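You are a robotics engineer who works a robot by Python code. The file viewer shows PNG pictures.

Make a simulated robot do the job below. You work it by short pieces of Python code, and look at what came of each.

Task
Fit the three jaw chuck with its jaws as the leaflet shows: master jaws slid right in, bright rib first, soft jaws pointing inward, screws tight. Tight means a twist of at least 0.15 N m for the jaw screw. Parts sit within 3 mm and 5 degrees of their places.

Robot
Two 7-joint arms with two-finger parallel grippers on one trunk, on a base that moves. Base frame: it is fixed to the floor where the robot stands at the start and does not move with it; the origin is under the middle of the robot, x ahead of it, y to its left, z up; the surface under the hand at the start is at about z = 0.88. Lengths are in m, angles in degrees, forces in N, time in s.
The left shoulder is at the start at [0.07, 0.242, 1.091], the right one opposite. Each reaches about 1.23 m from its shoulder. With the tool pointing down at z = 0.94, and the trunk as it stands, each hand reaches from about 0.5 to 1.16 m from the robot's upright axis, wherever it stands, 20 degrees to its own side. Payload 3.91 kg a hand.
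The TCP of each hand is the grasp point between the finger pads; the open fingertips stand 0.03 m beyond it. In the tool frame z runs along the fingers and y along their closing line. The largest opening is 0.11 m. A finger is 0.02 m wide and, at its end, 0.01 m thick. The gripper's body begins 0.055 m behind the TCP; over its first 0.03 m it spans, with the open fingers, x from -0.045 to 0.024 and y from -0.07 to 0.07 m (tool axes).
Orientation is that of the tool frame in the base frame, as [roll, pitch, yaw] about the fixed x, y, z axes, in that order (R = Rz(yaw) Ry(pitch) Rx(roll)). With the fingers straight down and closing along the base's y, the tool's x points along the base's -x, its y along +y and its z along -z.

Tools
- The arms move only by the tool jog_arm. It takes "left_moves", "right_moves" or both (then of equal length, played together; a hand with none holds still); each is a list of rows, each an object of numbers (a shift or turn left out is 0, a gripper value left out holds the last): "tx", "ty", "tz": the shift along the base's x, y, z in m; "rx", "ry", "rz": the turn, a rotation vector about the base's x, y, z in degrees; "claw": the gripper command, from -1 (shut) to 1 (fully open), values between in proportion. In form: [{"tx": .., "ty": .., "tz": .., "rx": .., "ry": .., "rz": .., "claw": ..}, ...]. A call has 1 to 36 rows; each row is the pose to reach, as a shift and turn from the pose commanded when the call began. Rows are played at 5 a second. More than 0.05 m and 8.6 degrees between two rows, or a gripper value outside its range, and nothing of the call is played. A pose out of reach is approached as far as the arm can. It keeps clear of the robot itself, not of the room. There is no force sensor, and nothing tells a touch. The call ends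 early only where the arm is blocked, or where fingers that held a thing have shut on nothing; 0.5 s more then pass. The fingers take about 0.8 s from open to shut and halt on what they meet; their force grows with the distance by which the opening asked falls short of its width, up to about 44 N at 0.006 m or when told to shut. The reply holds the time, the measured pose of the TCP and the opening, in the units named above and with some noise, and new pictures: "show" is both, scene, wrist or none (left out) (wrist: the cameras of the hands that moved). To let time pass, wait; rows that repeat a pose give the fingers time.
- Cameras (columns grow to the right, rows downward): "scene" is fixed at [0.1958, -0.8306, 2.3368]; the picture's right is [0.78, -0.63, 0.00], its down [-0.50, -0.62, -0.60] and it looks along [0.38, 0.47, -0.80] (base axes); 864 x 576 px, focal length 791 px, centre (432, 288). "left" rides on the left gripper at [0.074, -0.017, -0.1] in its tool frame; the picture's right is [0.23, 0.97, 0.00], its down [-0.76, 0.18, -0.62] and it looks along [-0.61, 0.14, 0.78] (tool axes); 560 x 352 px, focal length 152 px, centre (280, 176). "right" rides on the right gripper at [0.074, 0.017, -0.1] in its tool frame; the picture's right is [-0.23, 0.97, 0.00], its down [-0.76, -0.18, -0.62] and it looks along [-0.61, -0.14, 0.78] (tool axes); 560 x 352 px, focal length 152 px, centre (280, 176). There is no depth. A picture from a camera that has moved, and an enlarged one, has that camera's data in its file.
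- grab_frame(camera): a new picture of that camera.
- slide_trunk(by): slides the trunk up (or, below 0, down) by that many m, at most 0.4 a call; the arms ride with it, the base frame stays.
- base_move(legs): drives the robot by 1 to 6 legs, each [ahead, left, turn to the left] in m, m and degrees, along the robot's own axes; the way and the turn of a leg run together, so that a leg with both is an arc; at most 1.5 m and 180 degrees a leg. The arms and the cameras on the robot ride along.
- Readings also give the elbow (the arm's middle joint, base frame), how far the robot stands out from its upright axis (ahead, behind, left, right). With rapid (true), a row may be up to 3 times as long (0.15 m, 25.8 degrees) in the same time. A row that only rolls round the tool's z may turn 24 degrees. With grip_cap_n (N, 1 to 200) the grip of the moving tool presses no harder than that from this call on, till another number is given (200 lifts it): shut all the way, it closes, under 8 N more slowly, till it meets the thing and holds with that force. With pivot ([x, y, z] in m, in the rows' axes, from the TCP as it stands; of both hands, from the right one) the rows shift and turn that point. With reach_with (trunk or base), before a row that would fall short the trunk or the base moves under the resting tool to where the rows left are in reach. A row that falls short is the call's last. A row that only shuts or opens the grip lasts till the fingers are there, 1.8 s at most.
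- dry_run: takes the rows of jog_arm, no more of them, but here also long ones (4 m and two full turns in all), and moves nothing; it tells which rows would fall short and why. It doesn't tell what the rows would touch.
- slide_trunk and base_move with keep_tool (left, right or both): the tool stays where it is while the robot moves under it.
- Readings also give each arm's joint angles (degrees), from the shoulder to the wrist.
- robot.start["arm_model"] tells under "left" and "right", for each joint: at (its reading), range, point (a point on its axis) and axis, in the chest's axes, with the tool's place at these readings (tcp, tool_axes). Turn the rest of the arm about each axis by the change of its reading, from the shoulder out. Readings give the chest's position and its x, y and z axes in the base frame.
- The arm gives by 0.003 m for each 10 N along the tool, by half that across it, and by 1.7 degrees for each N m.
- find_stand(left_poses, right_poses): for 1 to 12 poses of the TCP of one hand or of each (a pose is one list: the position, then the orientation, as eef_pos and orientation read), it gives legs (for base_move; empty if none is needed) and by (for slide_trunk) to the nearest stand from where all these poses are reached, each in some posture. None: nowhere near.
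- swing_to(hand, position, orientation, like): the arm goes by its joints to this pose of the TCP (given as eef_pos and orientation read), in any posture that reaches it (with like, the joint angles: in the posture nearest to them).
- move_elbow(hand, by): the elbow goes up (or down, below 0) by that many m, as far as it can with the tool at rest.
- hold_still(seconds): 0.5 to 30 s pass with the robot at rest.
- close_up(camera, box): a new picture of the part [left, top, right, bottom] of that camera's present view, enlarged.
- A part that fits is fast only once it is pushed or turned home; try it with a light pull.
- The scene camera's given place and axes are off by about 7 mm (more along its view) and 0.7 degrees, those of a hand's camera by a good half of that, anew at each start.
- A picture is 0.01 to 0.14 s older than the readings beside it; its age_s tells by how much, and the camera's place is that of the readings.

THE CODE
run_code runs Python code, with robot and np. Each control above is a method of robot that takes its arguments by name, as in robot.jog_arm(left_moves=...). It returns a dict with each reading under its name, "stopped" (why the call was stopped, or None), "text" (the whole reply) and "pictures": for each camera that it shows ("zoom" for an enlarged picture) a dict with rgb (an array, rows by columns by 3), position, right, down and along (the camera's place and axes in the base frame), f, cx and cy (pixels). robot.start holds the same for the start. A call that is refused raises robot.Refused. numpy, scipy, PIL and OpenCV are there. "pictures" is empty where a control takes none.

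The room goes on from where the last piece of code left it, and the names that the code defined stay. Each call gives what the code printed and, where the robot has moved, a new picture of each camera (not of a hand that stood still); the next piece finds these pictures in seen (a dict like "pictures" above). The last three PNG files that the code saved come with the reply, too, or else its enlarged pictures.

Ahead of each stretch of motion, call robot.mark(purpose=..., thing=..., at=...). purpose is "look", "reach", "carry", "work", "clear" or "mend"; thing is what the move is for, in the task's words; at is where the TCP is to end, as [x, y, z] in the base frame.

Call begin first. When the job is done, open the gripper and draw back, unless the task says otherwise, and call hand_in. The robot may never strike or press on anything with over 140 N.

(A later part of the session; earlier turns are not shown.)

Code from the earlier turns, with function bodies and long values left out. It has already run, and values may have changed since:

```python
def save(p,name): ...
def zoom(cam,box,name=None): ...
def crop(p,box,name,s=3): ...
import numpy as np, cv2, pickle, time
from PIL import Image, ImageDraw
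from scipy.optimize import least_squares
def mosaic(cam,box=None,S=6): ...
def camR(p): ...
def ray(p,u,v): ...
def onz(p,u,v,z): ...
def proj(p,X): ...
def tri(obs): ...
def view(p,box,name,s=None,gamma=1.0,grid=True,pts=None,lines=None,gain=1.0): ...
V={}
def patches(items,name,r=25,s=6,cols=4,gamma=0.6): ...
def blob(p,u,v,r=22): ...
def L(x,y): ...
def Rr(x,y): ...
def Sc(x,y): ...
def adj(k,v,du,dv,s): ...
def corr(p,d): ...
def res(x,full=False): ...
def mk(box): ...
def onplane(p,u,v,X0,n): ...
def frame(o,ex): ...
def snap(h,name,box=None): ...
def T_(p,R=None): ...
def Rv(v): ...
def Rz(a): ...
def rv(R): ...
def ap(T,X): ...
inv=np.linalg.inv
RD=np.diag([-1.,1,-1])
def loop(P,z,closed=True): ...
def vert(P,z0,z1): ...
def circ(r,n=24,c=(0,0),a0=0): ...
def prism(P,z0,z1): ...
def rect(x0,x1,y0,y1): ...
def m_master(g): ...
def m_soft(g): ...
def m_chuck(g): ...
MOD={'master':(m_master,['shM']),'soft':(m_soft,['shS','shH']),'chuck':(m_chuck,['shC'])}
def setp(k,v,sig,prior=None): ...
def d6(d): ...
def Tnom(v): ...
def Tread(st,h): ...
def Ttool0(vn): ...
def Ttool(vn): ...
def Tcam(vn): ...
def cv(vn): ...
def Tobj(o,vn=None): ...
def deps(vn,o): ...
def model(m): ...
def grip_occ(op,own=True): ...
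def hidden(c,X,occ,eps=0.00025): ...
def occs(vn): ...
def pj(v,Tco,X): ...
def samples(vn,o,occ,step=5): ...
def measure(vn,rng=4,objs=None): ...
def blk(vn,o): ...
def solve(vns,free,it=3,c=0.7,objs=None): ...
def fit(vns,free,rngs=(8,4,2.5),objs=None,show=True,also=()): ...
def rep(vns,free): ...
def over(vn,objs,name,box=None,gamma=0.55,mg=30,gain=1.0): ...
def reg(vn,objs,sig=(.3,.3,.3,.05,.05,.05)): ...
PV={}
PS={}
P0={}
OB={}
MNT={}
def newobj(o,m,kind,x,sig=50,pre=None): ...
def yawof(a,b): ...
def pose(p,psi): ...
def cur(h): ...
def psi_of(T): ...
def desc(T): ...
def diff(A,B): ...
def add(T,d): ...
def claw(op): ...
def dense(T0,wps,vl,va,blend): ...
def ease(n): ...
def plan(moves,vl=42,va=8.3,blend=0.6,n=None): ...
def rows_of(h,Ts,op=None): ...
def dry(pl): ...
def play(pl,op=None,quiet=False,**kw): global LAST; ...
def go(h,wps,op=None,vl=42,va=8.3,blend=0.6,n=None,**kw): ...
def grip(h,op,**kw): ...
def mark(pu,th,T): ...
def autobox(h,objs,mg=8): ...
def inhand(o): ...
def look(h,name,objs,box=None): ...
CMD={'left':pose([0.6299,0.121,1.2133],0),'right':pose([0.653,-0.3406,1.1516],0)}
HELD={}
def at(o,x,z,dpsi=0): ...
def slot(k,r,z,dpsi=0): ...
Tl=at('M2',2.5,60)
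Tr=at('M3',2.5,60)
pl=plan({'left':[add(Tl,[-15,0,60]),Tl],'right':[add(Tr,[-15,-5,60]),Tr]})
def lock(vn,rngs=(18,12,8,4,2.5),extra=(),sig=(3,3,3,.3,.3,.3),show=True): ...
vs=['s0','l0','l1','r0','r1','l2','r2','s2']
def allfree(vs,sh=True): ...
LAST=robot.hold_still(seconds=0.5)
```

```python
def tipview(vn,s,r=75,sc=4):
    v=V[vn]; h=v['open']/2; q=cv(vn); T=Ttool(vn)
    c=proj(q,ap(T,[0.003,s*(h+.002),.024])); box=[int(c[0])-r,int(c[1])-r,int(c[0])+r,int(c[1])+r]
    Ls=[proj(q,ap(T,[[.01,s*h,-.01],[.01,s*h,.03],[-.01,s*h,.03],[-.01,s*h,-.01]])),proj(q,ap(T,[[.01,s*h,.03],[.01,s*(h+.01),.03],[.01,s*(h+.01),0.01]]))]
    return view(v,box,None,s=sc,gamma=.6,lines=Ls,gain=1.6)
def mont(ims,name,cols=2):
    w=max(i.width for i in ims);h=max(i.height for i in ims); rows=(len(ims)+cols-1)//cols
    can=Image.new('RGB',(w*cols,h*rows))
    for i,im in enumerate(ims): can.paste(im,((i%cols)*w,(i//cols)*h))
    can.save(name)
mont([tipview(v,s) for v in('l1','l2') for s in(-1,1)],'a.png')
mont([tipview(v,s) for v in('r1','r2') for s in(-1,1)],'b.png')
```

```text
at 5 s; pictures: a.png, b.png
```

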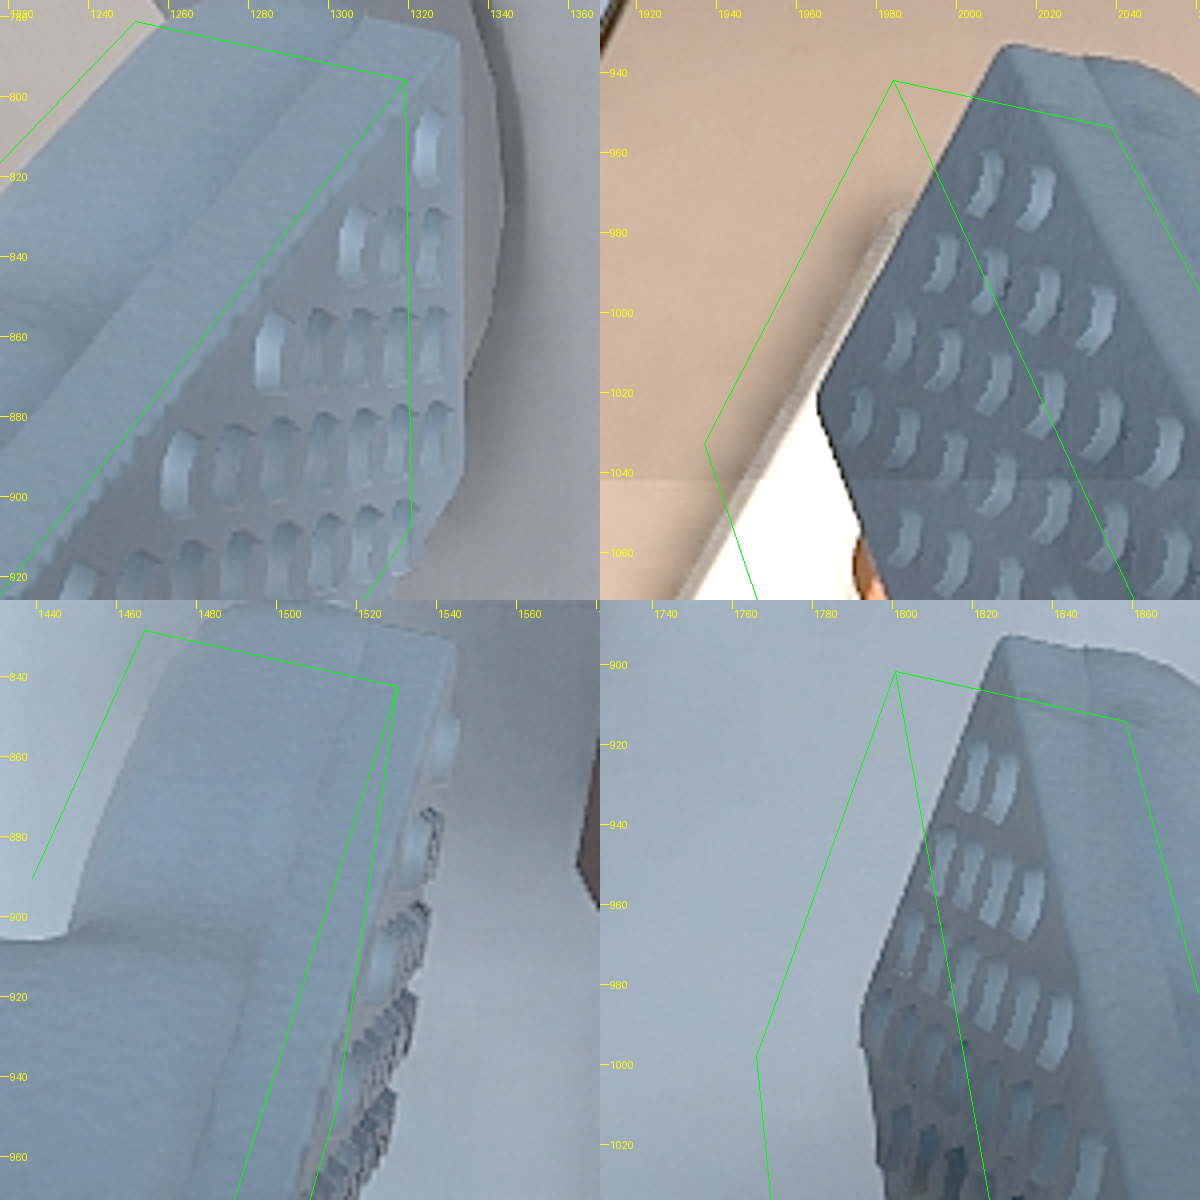

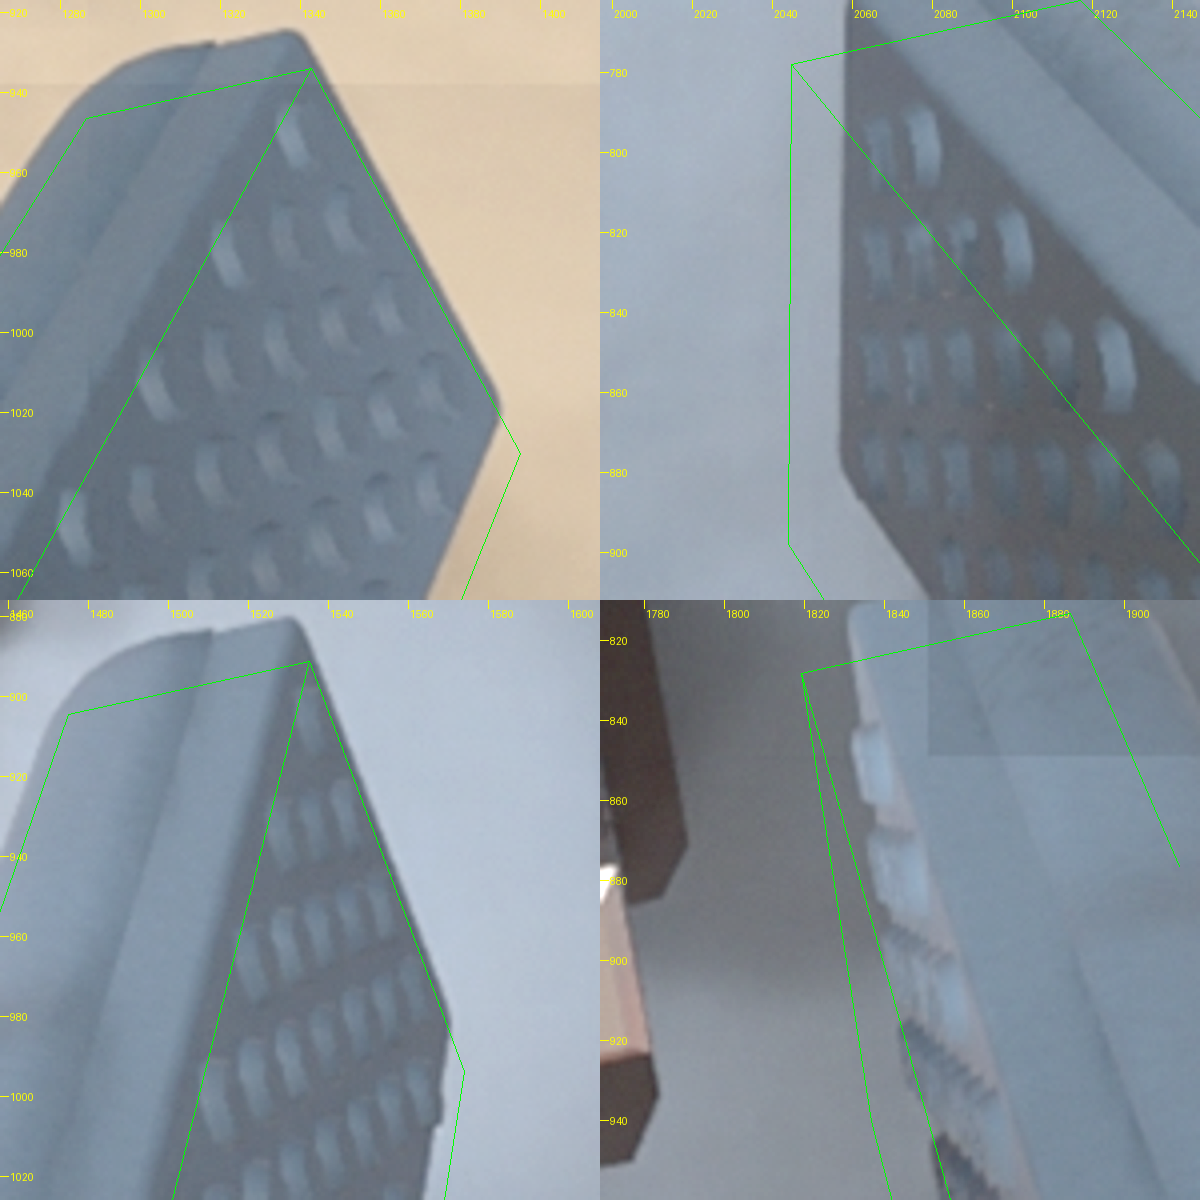

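```python
FP={'left':[('l1',-1,1,1333,785.2),('l1',-1,-1,1333.7,895),('l1',1,1,2011.2,932.2),('l1',1,-1,1964.5,1022.5),('l2',-1,1,1545.5,831.5),('l2',1,1,1827,892.2),('l2',1,-1,1791.7,987)],
'right':[('r1',-1,1,1339.7,923.7),('r1',-1,-1,1391.2,1019.5),('r1',1,-1,2056.7,877.5),('r2',-1,1,1533,879.5),('r2',-1,-1,1571,980.5),('r2',1,1,1830.5,810)]}
FC={}
for h in FP:
    def f(x):
        T=inv(MNT[h]@d6(np.r_[x[:3],PV['c_'+h][3:]]))
        return np.concatenate([pj(V[v],T,np.array([sx*x[4],s*(V[v]['open']*500+x[3]),30])/1000)-[a,b] for v,s,sx,a,b in FP[h]])
    s_=least_squares(f,np.r_[PV['c_'+h][:3],.5,10]); FC[h]=s_.x[:3]
    print(h,s_.x,np.round(s_.fun,1),'cam in tool',(MNT[h]@d6(np.r_[s_.x[:3],0,0,0]))[:3,3]*1000,'before',(MNT[h]@d6(PV['c_'+h]))[:3,3]*1000)
for h in FP:
    P0['c_'+h][:3]=FC[h]; PS['c_'+h][:3]=0.1
for v in vs:
    if V[v]['cam']!='scene': PS['v_'+v]=np.array([1.2,1.2,1.2,.12,.12,.12])
solve(vs,allfree(vs),it=5,c=5); fit(vs,allfree(vs),(2.5,))
for v in vs:
    if V[v]['cam']!='scene': print(v,'true-cam',np.round(PV['v_'+v],2),'true-read',np.round(diff(Ttool(v),Tread(V[v]['state'],V[v]['cam'])),2))
```

```text
left [ 0.1511  1.0135 -3.1939  0.7974  9.6482] [ 0.3 -1.4  0.  -1.6  0.2  1.7 -1.1  0.5  0.4 -0.6  0.2  1.  -0.3  0.6] cam in tool [  75.8157  -15.2216 -103.6761] before [  78.7092  -12.3357 -103.6343]
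right [-1.805   3.2245  6.7048  0.9232  9.6965] [-0.4 -1.5 -0.5 -2.3  0.4  2.4 -0.2 -0.6  0.  -0.4  0.5  2. ] cam in tool [ 69.3584  14.3861 -98.5473] before [ 71.6495  15.5212 -98.1568]
CH [779.54 -95.36 962.89  -0.99] +- [0.51 0.58 0.51 0.11]
M1 [ 835.78  187.57 -164.57] +- [0.76 0.65 0.12]
M2 [797.21  74.31  -9.85] +- [0.62 0.6  0.13]
M3 [ 804.13 -279.05  -60.92] +- [0.61 0.61 0.14]
S1 [731.31 152.99  -6.83] +- [0.71 0.55 0.12]
S2 [686.24  64.46  36.13] +- [0.61 0.52 0.11]
S3 [1075.88 -267.01   32.05] +- [0.65 0.98 0.16]
c_left [ 0.16  1.01 -3.2  -0.22 -0.64 -0.38] +- [0.1  0.1  0.1  0.07 0.09 0.1 ]
c_right [-1.81  3.22  6.71  0.11 -0.14  0.53] +- [0.1  0.1  0.1  0.07 0.09 0.1 ]
c_scene [-3.   -1.62  5.39  0.04 -0.32 -0.39] +- [1.75 0.79 0.89 0.02 0.07 0.09]
shC [ 10.36  14.1   21.83  14.3   25.13  16.05  89.16   6.26 -68.24   0.23] +- [0.01 0.04 0.12 0.01 0.02 0.02 0.05 0.02 0.07 0.03]
shH [4.66] +- [0.02]
shM [34.    7.42  9.89 13.99] +- [0.04 0.06 0.02 0.03]
shS [21.69  5.13 14.46 11.4  36.05 44.02  4.07] +- [0.07 0.08 0.03 0.02 0.05 0.04 0.07]
v_l0 [-0.58  0.24  0.41  0.   -0.   -0.05] +- [0.65 0.54 0.52 0.07 0.08 0.07]
v_l1 [-0.62  0.21  0.48  0.01 -0.01 -0.05] +- [0.65 0.54 0.52 0.07 0.08 0.07]
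v_l2 [ 0.02  1.28 -0.26 -0.16 -0.04  0.06] +- [0.6  0.54 0.5  0.07 0.07 0.07]
v_r0 [-0.4  -1.11 -0.18  0.04  0.03 -0.07] +- [0.65 0.53 0.51 0.07 0.07 0.07]
v_r1 [-0.39 -1.15 -0.2   0.05  0.03 -0.06] +- [0.65 0.53 0.51 0.07 0.07 0.07]
v_r2 [ 2.01  0.32 -0.26 -0.08  0.02  0.06] +- [0.56 0.61 0.52 0.09 0.07 0.07]
zt [878.51] +- [0.53]
s0 {'CH': (169, 0.08), 'M1': (175, 0.16), 'M2': (176, 0.18), 'S1': (163, 0.23), 'S2': (174, 0.17), 'S3': (109, 0.13)}
l0 {'CH': (167, 0.09), 'M1': (59, 0.23), 'M2': (59, 0.1), 'M3': (94, 0.11), 'S1': (131, 0.19), 'S2': (153, 0.23)}
l1 {'CH': (168, 0.09), 'M1': (59, 0.24), 'M2': (59, 0.1), 'M3': (98, 0.11), 'S1': (130, 0.19), 'S2': (153, 0.21)}
r0 {'CH': (242, 0.13), 'M1': (218, 0.32), 'M2': (186, 0.13), 'M3': (137, 0.25), 'S1': (262, 0.25), 'S2': (294, 0.21)}
r1 {'CH': (238, 0.13), 'M1': (218, 0.3), 'M2': (186, 0.14), 'M3': (137, 0.24), 'S1': (266, 0.26), 'S2': (292, 0.25)}
l2 {'CH': (513, 0.2), 'M1': (291, 0.24), 'M2': (153, 0.23), 'S1': (265, 0.37), 'S2': (141, 0.38)}
r2 {'CH': (49, 0.11), 'M3': (159, 0.39), 'S3': (74, 0.24)}
s2 {'CH': (231, 0.08), 'S1': (134, 0.27), 'S2': (179, 0.18), 'S3': (109, 0.12)}
l0 true-cam [-0.58  0.24  0.41  0.   -0.   -0.05] true-read [-0.58  0.24  0.43  0.02  0.02 -0.05]
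l1 true-cam [-0.62  0.21  0.48  0.01 -0.01 -0.05] true-read [-0.61  0.21  0.46 -0.01 -0.04 -0.05]
r0 true-cam [-0.4  -1.11 -0.18  0.04  0.03 -0.07] true-read [-0.45 -1.15 -0.18  0.07 -0.   -0.07]
r1 true-cam [-0.39 -1.15 -0.2   0.05  0.03 -0.06] true-read [-0.34 -1.11 -0.19  0.02  0.06 -0.06]
l2 true-cam [ 0.02  1.28 -0.26 -0.16 -0.04  0.06] true-read [ 0.63 -0.86  0.54  0.    0.09 -0.15]
r2 true-cam [ 2.01  0.32 -0.26 -0.08  0.02  0.06] true-read [ 1.17 -0.8   0.15 -0.04 -0.06  0.09]
at 5 s; pictures: none, as the robot has not moved
```

```python
OFF={}; REF={}
def camnow(h): return Tnom(robot.grab_frame(camera=h)['pictures'][h])@inv(MNT[h])
def true(h): return add(camnow(h),PV['v_'+REF[h]])
def anchor(h,vn=None):
    if vn: REF[h]=vn
    T=true(h); OFF[h]=diff(T,CMD[h]); print('anchor',h,desc(T),'off',np.round(OFF[h],2))
def aim(h,T): return add(T,-OFF[h])
_reg=reg
def reg(vn,objs,sig=(1.2,1.2,1.2,.12,.12,.12)):
    _reg(vn,objs,sig); h=V[vn]['cam']
    if h in REF: PV['v_'+vn]=PV['v_'+REF[h]].copy()
anchor('left','l2'); anchor('right','r2')
T=at('M2',2.5,21); mark('reach','master jaw',T)
go('left',aim('left',T),vl=25)
print(desc(T)); print(desc(true('left')))
look('left','l3',['M2','M1','S1']); lock('l3',(6,4,2.5)); anchor('left','l3'); print(diff(true('left'),T))
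over('l3',['M2'],'a.png',mg=150)
```

```text
anchor left [794.6   78.24 971.61] psi -9.97 tilt [ 0.06 -0.2 ] off [-2.83  2.35  0.09  0.06 -0.2  -0.31]
anchor right [ 801.31 -279.57  972.42] psi -60.72 tilt [ 0.2  -0.02] off [-2.99 -0.06  0.89  0.2  -0.02  0.05]
t=6.5 left n=4 [799.99  73.86 934.15] psi -9.74 tilt [0.04 0.12] err [-2.51  2.33  0.74  0.1  -0.09 -0.2 ] open 44.8 q [93.7, 33.5, -90.5, 98.1, -87.2, 90.8, -125.0]
[799.67  73.88 933.51] psi -9.85 tilt [0. 0.]
[800.11  74.71 933.94] psi -9.69 tilt [-0.12  0.08]
v_l3 [-0.19  0.04 -0.44 -0.09 -0.05  0.01] +- [0.03 0.02 0.03 0.02 0.02 0.01]
l3 {'M2': (266, 0.42), 'M1': (360, 0.31), 'S1': (364, 0.49)}
anchor left [799.9   73.47 933.76] psi -9.74 tilt [-0.05  0.06] off [-2.6   1.93  0.35  0.01 -0.14 -0.2 ]
[ 0.2281 -0.4121  0.2582 -0.0461  0.0636  0.1101]
at 7 s; pictures: scene, left, a.png
```

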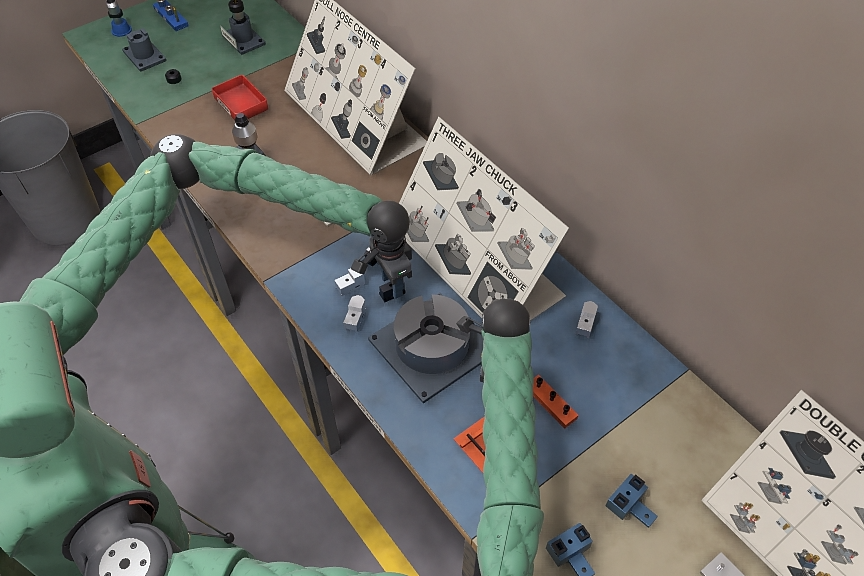

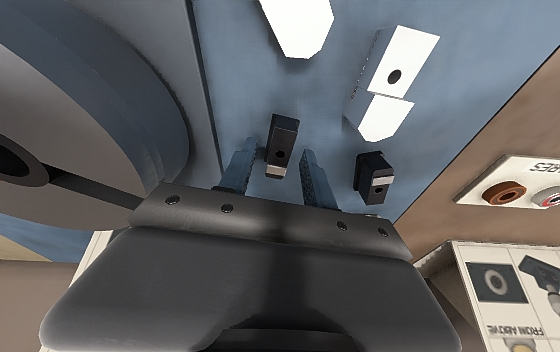

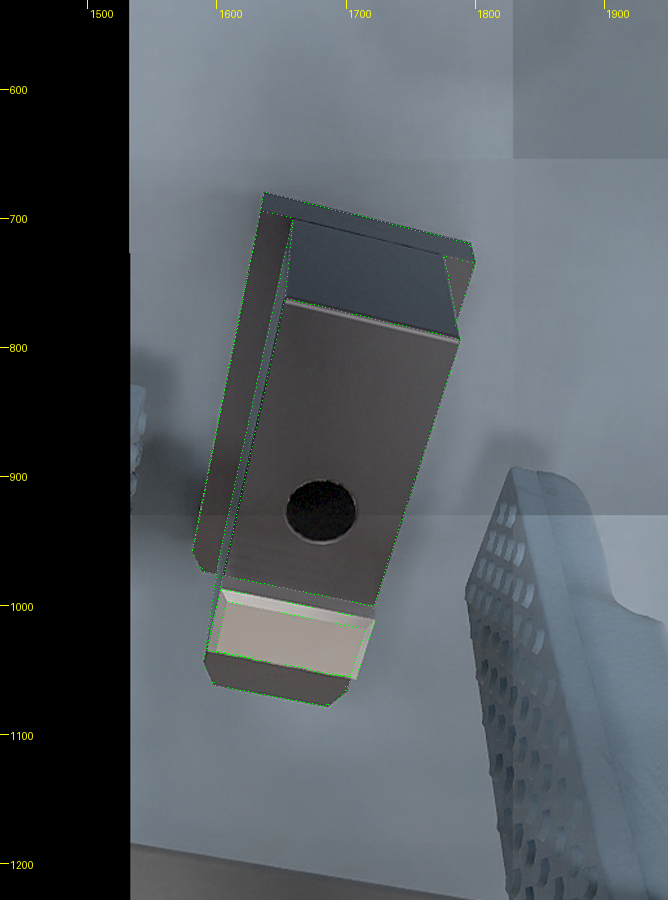

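```python
def tohand(o,h,To,Tt,m,sig=(1,1,1,.5,.5,.5),pre=None):
    T=T_([0,0,0],RD)@inv(Tt)@To
    if pre is not None: T=T@inv(pre)
    y=np.degrees(np.arctan2(T[1,0],T[0,0])); t=rv(Rz(-y)@T[:3,:3])
    newobj(o,m,'hand',np.r_[T[:3,3]*1000,t[:2],y],sig,pre); HELD[o]=h
def bias(vn,o,h,hn):
    tohand(hn,h,Tobj(o),Ttool(vn),OB[o][0]); x0=PV[hn].copy(); old=V[vn]['objs']
    V[vn]['objs']=[hn]; fit([vn],[hn],(3,2.5,2.5),show=False); V[vn]['objs']=old
    BI[hn]=PV[hn]-x0; print('before',np.round(x0,2),'bias',np.round(BI[hn],2)); return x0
BI={}
bias('l3','M2','left','hM2')
grip('left',0)
look('left','l4',['hM2','M1','S1']); lock('l4',(8,4,2.5,2.5),['hM2']); print('in hand',PV['hM2']-BI['hM2'])
over('l4',['hM2'],'a.png',mg=80)
```

```text
before [ -2.77   0.39 -21.26   0.06  -0.05  -0.11] bias [-0.03 -0.06  0.16 -0.23  0.37  0.1 ]
t=7.5 left n=1 [800.29  73.65 934.31] psi -9.73 tilt [0.02 0.18] err [-2.22  2.12  0.89  0.08 -0.02 -0.19] open 19.8 q [93.7, 33.5, -90.5, 98.0, -87.1, 90.8, -125.0]
v_l4 [-0.12 -0.13 -0.43 -0.1  -0.05  0.02] +- [0.03 0.03 0.08 0.04 0.02 0.01]
hM2 [ -2.88   0.16 -21.77  -0.12   0.97   0.11] +- [0.05 0.04 0.1  0.14 0.07 0.09]
l4 {'hM2': (197, 0.26), 'M1': (360, 0.34), 'S1': (368, 0.49)}
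in hand [ -2.852    0.2287 -21.9267   0.1086   0.595    0.0039]
at 8 s; pictures: scene, left, a.png
```

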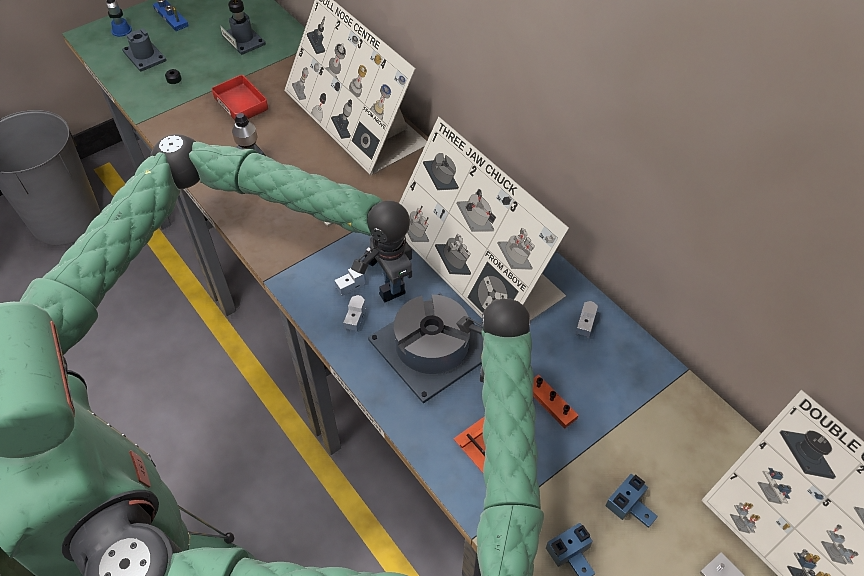

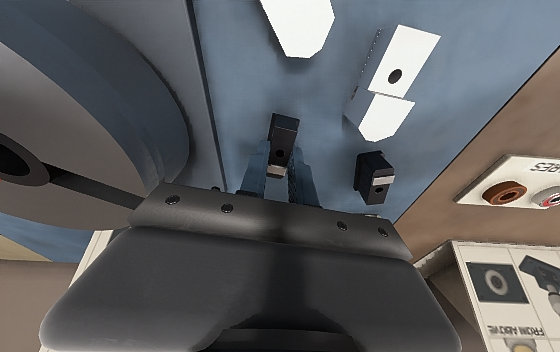

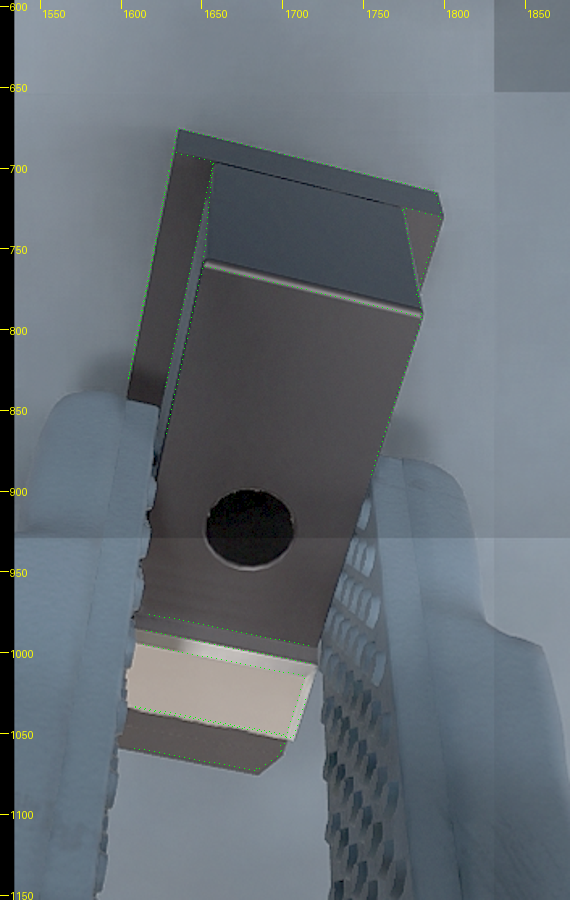

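```python
def ontable(hn,vn,ztop):
    # the part still stands on the bench: take height and tilt from that, the rest from the picture
    xf=PV[hn].copy(); To=Tobj(hn,vn); y=np.degrees(np.arctan2(To[1,0],To[0,0]))
    tohand(hn,HELD[hn],T_([To[0,3],To[1,3],ztop/1000],Rz(y)),Ttool(vn),OB[hn][0],sig=(1,1,.001,.001,.001,.5))
    fit([vn],[hn],(2.5,2.5),objs=[hn],show=False); P0[hn]=PV[hn].copy(); PS[hn]=np.array([.1,.1,.1,.1,.1,.1]); BI[hn]=xf-PV[hn]; print(hn,np.round(PV[hn],2),'free fit minus that',np.round(BI[hn],2))
ontable('hM2','l4',PV['zt'][0]+34)
def seat(k,r,z): return Tobj('CH')@T_([0,0,0],Rz(120*k))@T_(np.array([-r,0,z])/1000)
def tool_for(hn,To): return To@inv(inhand(hn))
ZM=12.3
T=tool_for('hM2',seat(0,114,ZM)); print(desc(T))
mark('carry','master jaw',T)
c=CMD['left']
go('left',[add(c,[0,0,45]),aim('left',pose([.700,.025,1.003],-5)),aim('left',add(T,[-10,35,1])),aim('left',T)])
LAST=robot.hold_still(seconds=0.5)
look('left','l5',['hM2','CH']); lock('l5',(12,8,4,2.5,2.5),['hM2']); anchor('left','l5')
def rel(hn,vn,To):
    T=inv(To)@Tobj(hn,vn); d=np.r_[T[:3,3]*1000,rv(T[:3,:3])]; print('part in target frame',np.round(d,2)); return d
rel('hM2','l5',seat(0,114,ZM))
over('l5',['hM2','CH'],'a.png'); over('l5',['hM2','CH'],'b.png',box=[1450,650,1900,1250])
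```

```text
hM2 [ -3.2    0.06 -21.48   0.1   -0.11   0.1 ] free fit minus that [ 0.32  0.1  -0.29 -0.22  1.08  0.  ]
[668.8  -93.47 996.67] psi -1.10 tilt [-0.1   0.11]
t=9.9 left n=9 [671.75 -96.35 999.68] psi -1.41 tilt [-0.2   0.43] err [ 0.35 -0.94  3.36 -0.09  0.18 -0.51] open 19.8 q [98.9, 21.1, -88.4, 105.9, -80.9, 91.9, -96.0]
v_l5 [-0.41  0.72  0.73 -0.19  0.13  0.51] +- [0.51 0.12 0.19 0.06 0.28 0.06]
hM2 [ -3.26   0.03 -21.4    0.1    0.13   0.13] +- [0.04 0.03 0.07 0.08 0.06 0.07]
l5 {'hM2': (195, 0.39), 'CH': (66, 0.23)}
anchor left [ 672.36  -96.89 1000.07] psi -0.89 tilt [-0.35  0.58] off [ 0.96 -1.48  3.75 -0.24  0.33  0.01]
part in target frame [ 3.4  -3.49  3.52 -0.26  0.7   0.23]
at 10 s; pictures: scene, left, a.png, b.png
```

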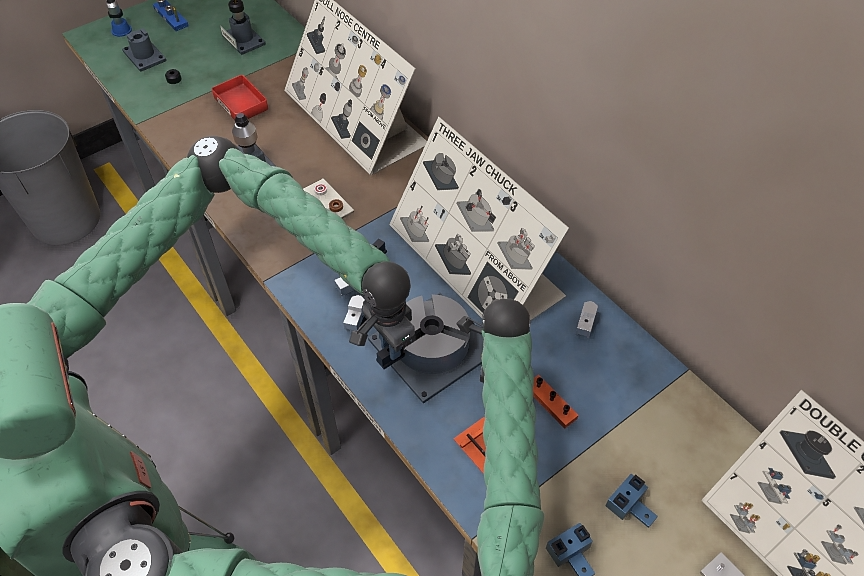

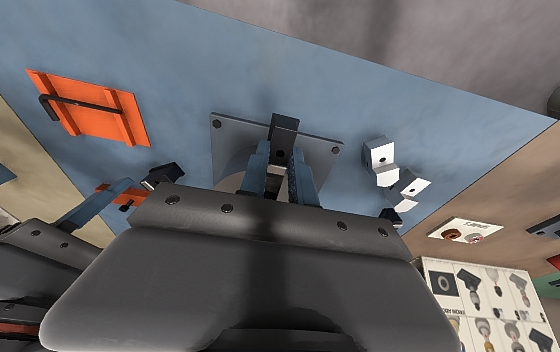

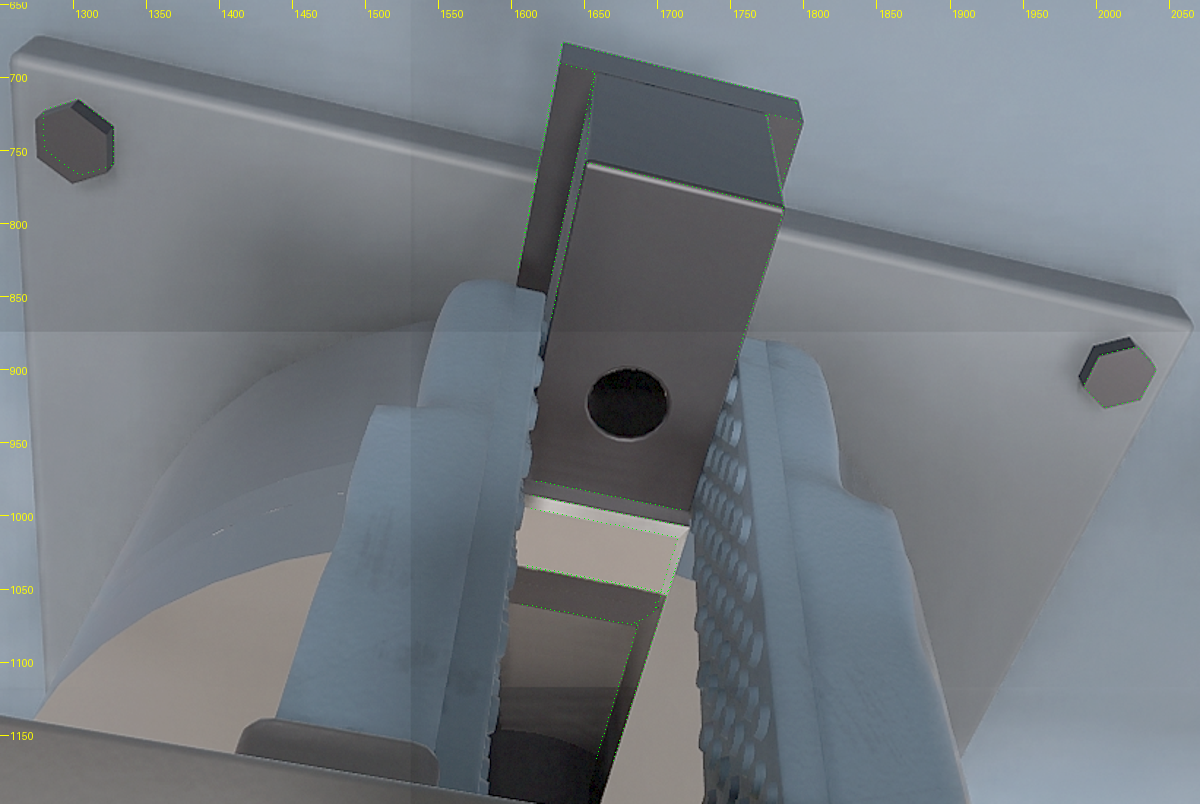

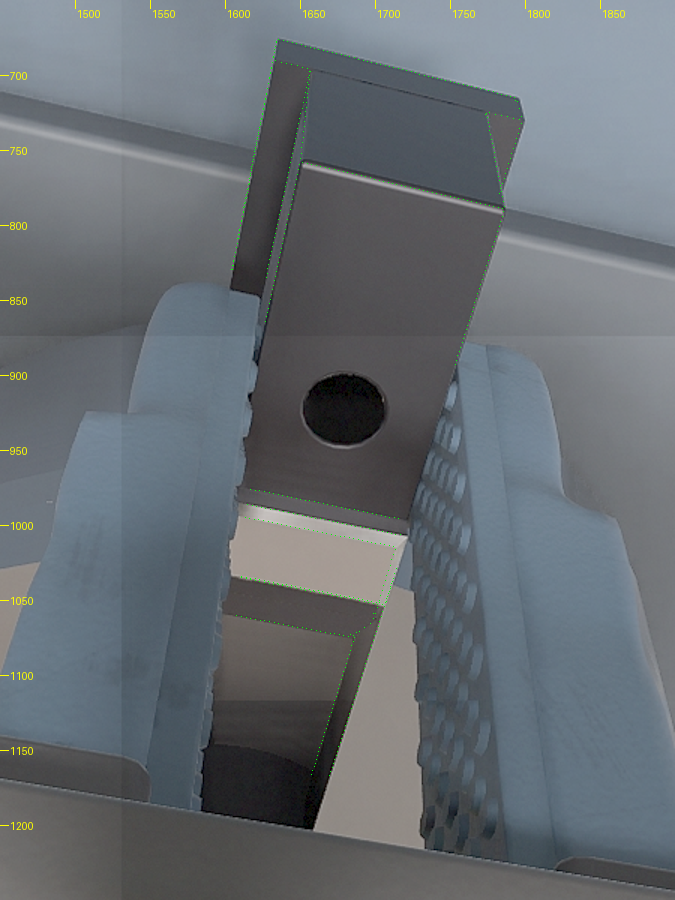

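```python
def polar(vn,z,r0=76,r1=84,a0=0,a1=360,na=1440,nr=120):
    a=np.radians(np.linspace(a0,a1,na)); r=np.linspace(r1,r0,nr)
    X=np.stack([np.outer(r,np.cos(a)),np.outer(r,np.sin(a)),np.full((nr,na),z)],-1)/1000
    U=(proj(cv(vn),ap(Tobj('CH'),X))-.5).astype(np.float32)
    return cv2.remap(V[vn]['rgb'],U[...,0],U[...,1],cv2.INTER_CUBIC)
ims=[polar(v,0,78,82) for v in('s2','r1','l2','l1')]
im=Image.fromarray((255*(np.concatenate(ims)/255.)**.6).astype(np.uint8)); d=ImageDraw.Draw(im)
for a in range(0,360,10): d.line([(a*4,0),(a*4,6)],fill='yellow'); d.text((a*4,6),str(a),fill='yellow')
im.save('a.png')
look('scene','s5',['CH','S3'],[340,280,610,410])
view(V['s5'],[2200,1980,2520,2260],'b.png',gamma=.5)
view(V['s2'],[2620,1900,2880,2120],'c.png',gamma=.5)
```

```text
at 10 s; pictures: a.png, b.png, c.png
```

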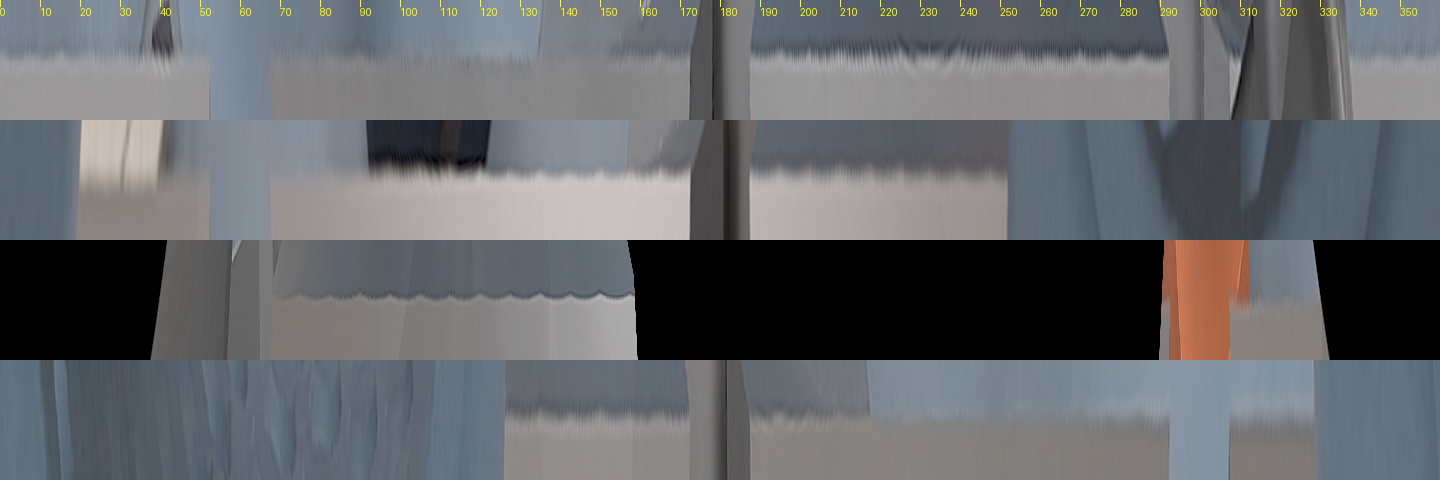

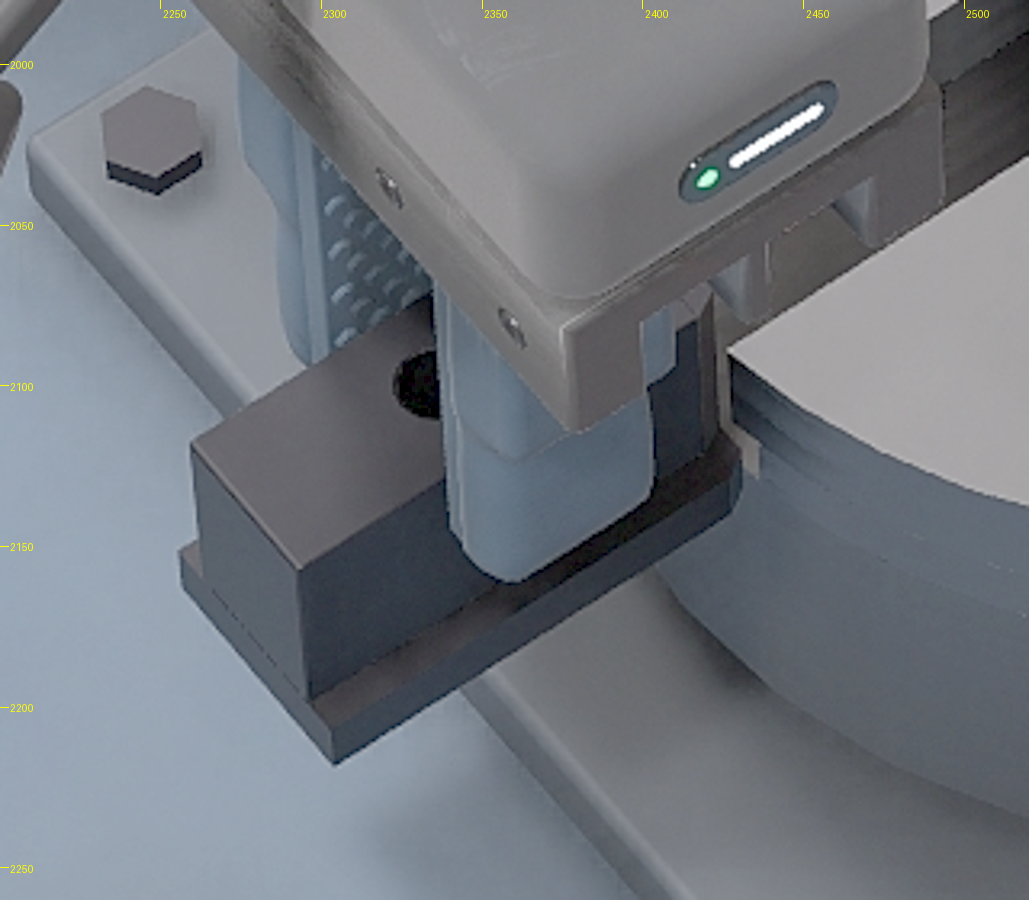

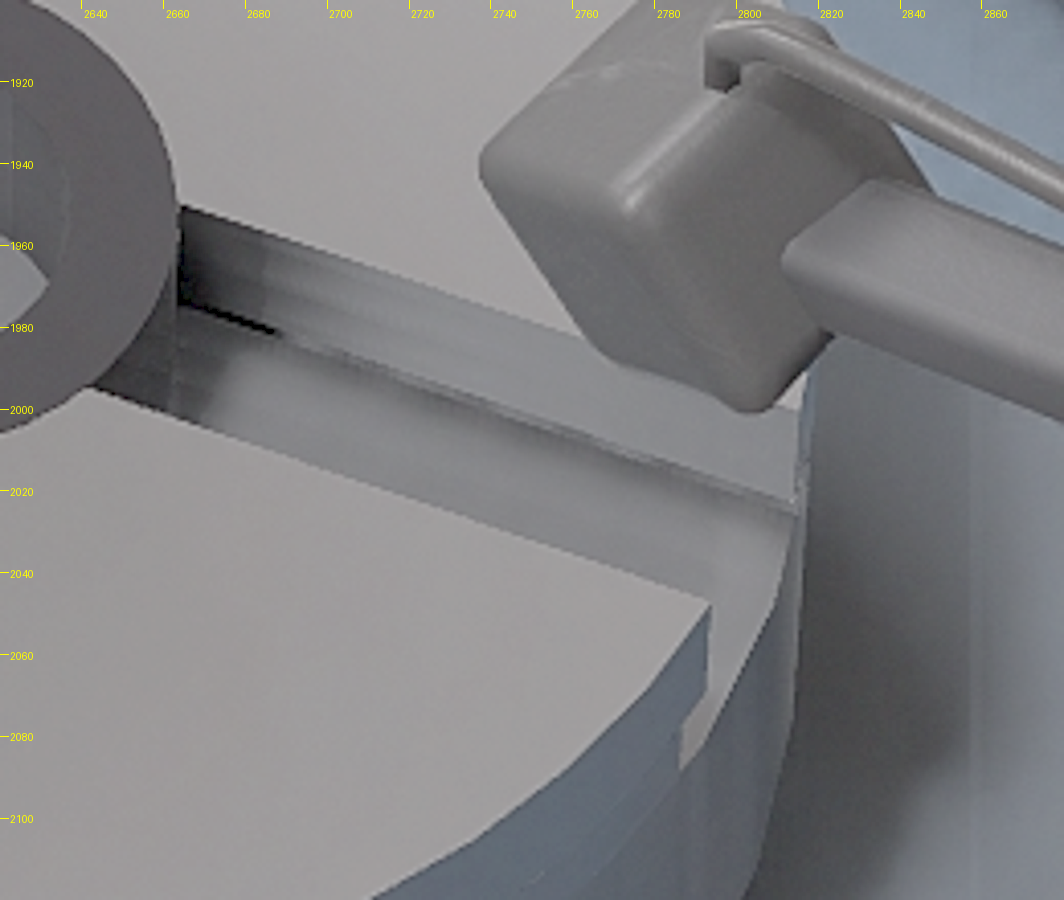

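```python
lib5=r'''
_mch=m_chuck
def m_chuck2(g):
    E,Oc=_mch(g); w,lip,dep,fw,rh,rb,bo,br,bz,hz=g('shC'); bh=g('shC2')[0]
    for k in range(3):
        R=Rz(120*k); a=np.radians(np.linspace(180-7.4,60+7.4,15)); P=[(80*np.cos(t),80*np.sin(t)) for t in a]
        e=loop(P,0,False)+vert([P[0],P[-1]],-lip,0)
        for s in(1,-1): e+=[((-79.33,s*w,-lip),(-78.6,s*fw,-lip)),((-78.7,s*fw,-lip),(-78.7,s*fw,-dep))]
        E+=list(np.array(e)@R.T)
    c=circ(80,32)
    for i in(15,16,5,26): E.append(((*c[i],-dep),(*c[i+1],-dep)))
    for sx in(1,-1):
        for sy in(1,-1):
            P=circ(br,6,(sx*bo,sy*bo)); E+=loop(P,bz-bh); Oc.append(prism(P,bz-bh-1,bz))
    return E,Oc
MOD['chuck']=(m_chuck2,['shC','shC2'])
_Tobj=Tobj
def hv(o,vn): return vn if V[vn]['cam']==HELD[o] else V[vn]['link'][HELD[o]]
def Tobj(o,vn=None): return _Tobj(o,hv(o,vn) if OB[o][1]=='hand' else vn)
_deps=deps
def deps(vn,o):
    d=_deps(vn,o)
    if OB[o][1]=='hand' and hv(o,vn)!=vn: d.append('v_'+hv(o,vn))
    return d
'''
open('lib5.py','w').write(lib5); exec(lib5)
setp('shC2',[4],.5); PS['shC'][3]=.2
vs=['s0','l0','l1','r0','r1','l2','r2','s2','l3']
fit(vs,allfree(vs),(3,2.5,2.5))
```

```text
CH [779.18 -95.42 963.48  -1.03] +- [0.47 0.53 0.47 0.1 ]
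M1 [ 835.46  186.83 -164.6 ] +- [0.67 0.58 0.11]
M2 [796.85  73.79  -9.81] +- [0.55 0.54 0.11]
M3 [ 803.58 -278.69  -60.94] +- [0.59 0.55 0.13]
S1 [731.25 152.38  -6.83] +- [0.63 0.5  0.11]
S2 [686.24  64.15  36.09] +- [0.54 0.48 0.11]
S3 [1074.68 -266.86   32.06] +- [0.6  0.91 0.15]
c_left [ 0.16  1.01 -3.2  -0.24 -0.69 -0.38] +- [0.1  0.1  0.1  0.06 0.09 0.1 ]
c_right [-1.8   3.22  6.71  0.14 -0.15  0.54] +- [0.1  0.1  0.1  0.07 0.09 0.1 ]
c_scene [-3.16 -2.15  8.75  0.02 -0.32 -0.36] +- [1.67 0.71 0.62 0.02 0.06 0.08]
shC [ 10.33  14.06  22.01  14.33  25.07  16.02  88.94   6.24 -68.04   0.26] +- [0.01 0.04 0.03 0.12 0.01 0.01 0.02 0.02 0.05 0.02]
shC2 [3.85] +- [0.07]
shH [4.63] +- [0.02]
shM [33.87  7.42  9.91 14.  ] +- [0.03 0.05 0.01 0.02]
shS [21.63  5.04 14.43 11.32 35.82 43.82  4.03] +- [0.07 0.07 0.03 0.02 0.03 0.03 0.05]
v_l0 [-0.43 -0.04  0.12  0.02  0.01 -0.05] +- [0.58 0.5  0.48 0.06 0.07 0.06]
v_l1 [-0.42 -0.08  0.22  0.03  0.01 -0.05] +- [0.58 0.5  0.48 0.06 0.07 0.06]
v_l2 [-0.15  0.94  0.03 -0.14 -0.04  0.06] +- [0.53 0.48 0.46 0.06 0.06 0.06]
v_l3 [-0.37 -0.31 -0.04 -0.06 -0.05  0.01] +- [0.53 0.49 0.46 0.06 0.06 0.06]
v_r0 [-0.07 -0.57 -0.26  0.05  0.03 -0.06] +- [0.64 0.49 0.48 0.07 0.07 0.07]
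v_r1 [-0.12 -0.61 -0.26  0.05  0.04 -0.06] +- [0.64 0.49 0.48 0.07 0.07 0.07]
v_r2 [ 1.58  0.43  0.2  -0.08  0.04  0.04] +- [0.54 0.56 0.48 0.09 0.07 0.07]
zt [879.35] +- [0.47]
s0 {'CH': (265, 0.07), 'M1': (175, 0.21), 'M2': (177, 0.16), 'S1': (164, 0.25), 'S2': (174, 0.2), 'S3': (107, 0.12)}
l0 {'CH': (271, 0.07), 'M1': (58, 0.26), 'M2': (59, 0.07), 'M3': (98, 0.14), 'S1': (131, 0.18), 'S2': (153, 0.21)}
l1 {'CH': (272, 0.09), 'M1': (58, 0.23), 'M2': (59, 0.06), 'M3': (98, 0.15), 'S1': (130, 0.2), 'S2': (153, 0.21)}
r0 {'CH': (422, 0.18), 'M1': (220, 0.29), 'M2': (184, 0.17), 'M3': (138, 0.26), 'S1': (263, 0.3), 'S2': (292, 0.25)}
r1 {'CH': (418, 0.16), 'M1': (220, 0.29), 'M2': (187, 0.18), 'M3': (138, 0.27), 'S1': (266, 0.31), 'S2': (290, 0.28)}
l2 {'CH': (887, 0.15), 'M1': (293, 0.23), 'M2': (153, 0.23), 'S1': (268, 0.35), 'S2': (139, 0.23)}
r2 {'CH': (72, 0.07), 'M3': (160, 0.36), 'S3': (73, 0.16)}
s2 {'CH': (373, 0.08), 'S1': (135, 0.28), 'S2': (179, 0.17), 'S3': (107, 0.13)}
l3 {'M2': (268, 0.31), 'M1': (359, 0.3), 'S1': (363, 0.28)}
at 10 s; pictures: none, as the robot has not moved
```

```python
PS['hM2']=np.array([1,1,1,.5,.5,.5]); lock('l4',(4,2.5,2.5),['hM2']); ontable('hM2','l4',PV['zt'][0]+PV['shM'][0])
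look('left','l5',['hM2','CH','S1','S2','M3'])
PV['v_l5']=np.zeros(6); lock('l5',(6,4,2.5,2.5))
ZM=33.87-22+0.28
rel('hM2','l5',seat(0,114,ZM))
V['s5']['link']={'left':'l5'}; V['s5']['objs']=['CH','hM2']
fit(['l5','s5'],['v_l5','hM2'],(3,2.5,2.5)); rel('hM2','l5',seat(0,114,ZM))
over('l5',['hM2','CH','S1','S2','M3'],'a.png'); over('s5',['hM2','CH'],'b.png',box=[2200,1980,2520,2260])
```

```text
v_l4 [-0.34 -0.46 -0.08 -0.06 -0.06  0.  ] +- [0.03 0.03 0.07 0.04 0.02 0.01]
hM2 [ -3.31  -0.09 -21.13   0.15   0.36   0.09] +- [0.05 0.03 0.09 0.12 0.07 0.09]
l4 {'hM2': (196, 0.25), 'M1': (361, 0.33), 'S1': (366, 0.3)}
hM2 [ -3.4   -0.09 -21.11   0.05  -0.11   0.03] free fit minus that [ 0.09  0.   -0.01  0.1   0.47  0.06]
v_l5 [-0.88  1.42 -0.56 -0.01  0.01  0.1 ] +- [0.06 0.04 0.05 0.01 0.03 0.01]
l5 {'hM2': (198, 0.36), 'CH': (116, 0.1), 'S1': (251, 0.19), 'S2': (274, 0.15), 'M3': (115, 0.12)}
part in target frame [ 3.18 -2.85  2.06 -0.12  0.34 -0.25]
v_l5 [-0.88  1.44 -0.54 -0.02  0.01  0.09] +- [0.05 0.04 0.04 0.01 0.02 0.01]
hM2 [ -3.4   -0.1  -21.01   0.1    0.14   0.  ] +- [0.04 0.03 0.06 0.07 0.06 0.06]
l5 {'hM2': (197, 0.23), 'CH': (116, 0.08), 'S1': (251, 0.19), 'S2': (274, 0.15), 'M3': (116, 0.13)}
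s5 {'CH': (167, 0.07), 'hM2': (84, 0.26)}
part in target frame [ 3.18 -2.83  2.18 -0.08  0.59 -0.28]
at 10 s; pictures: a.png, b.png
```

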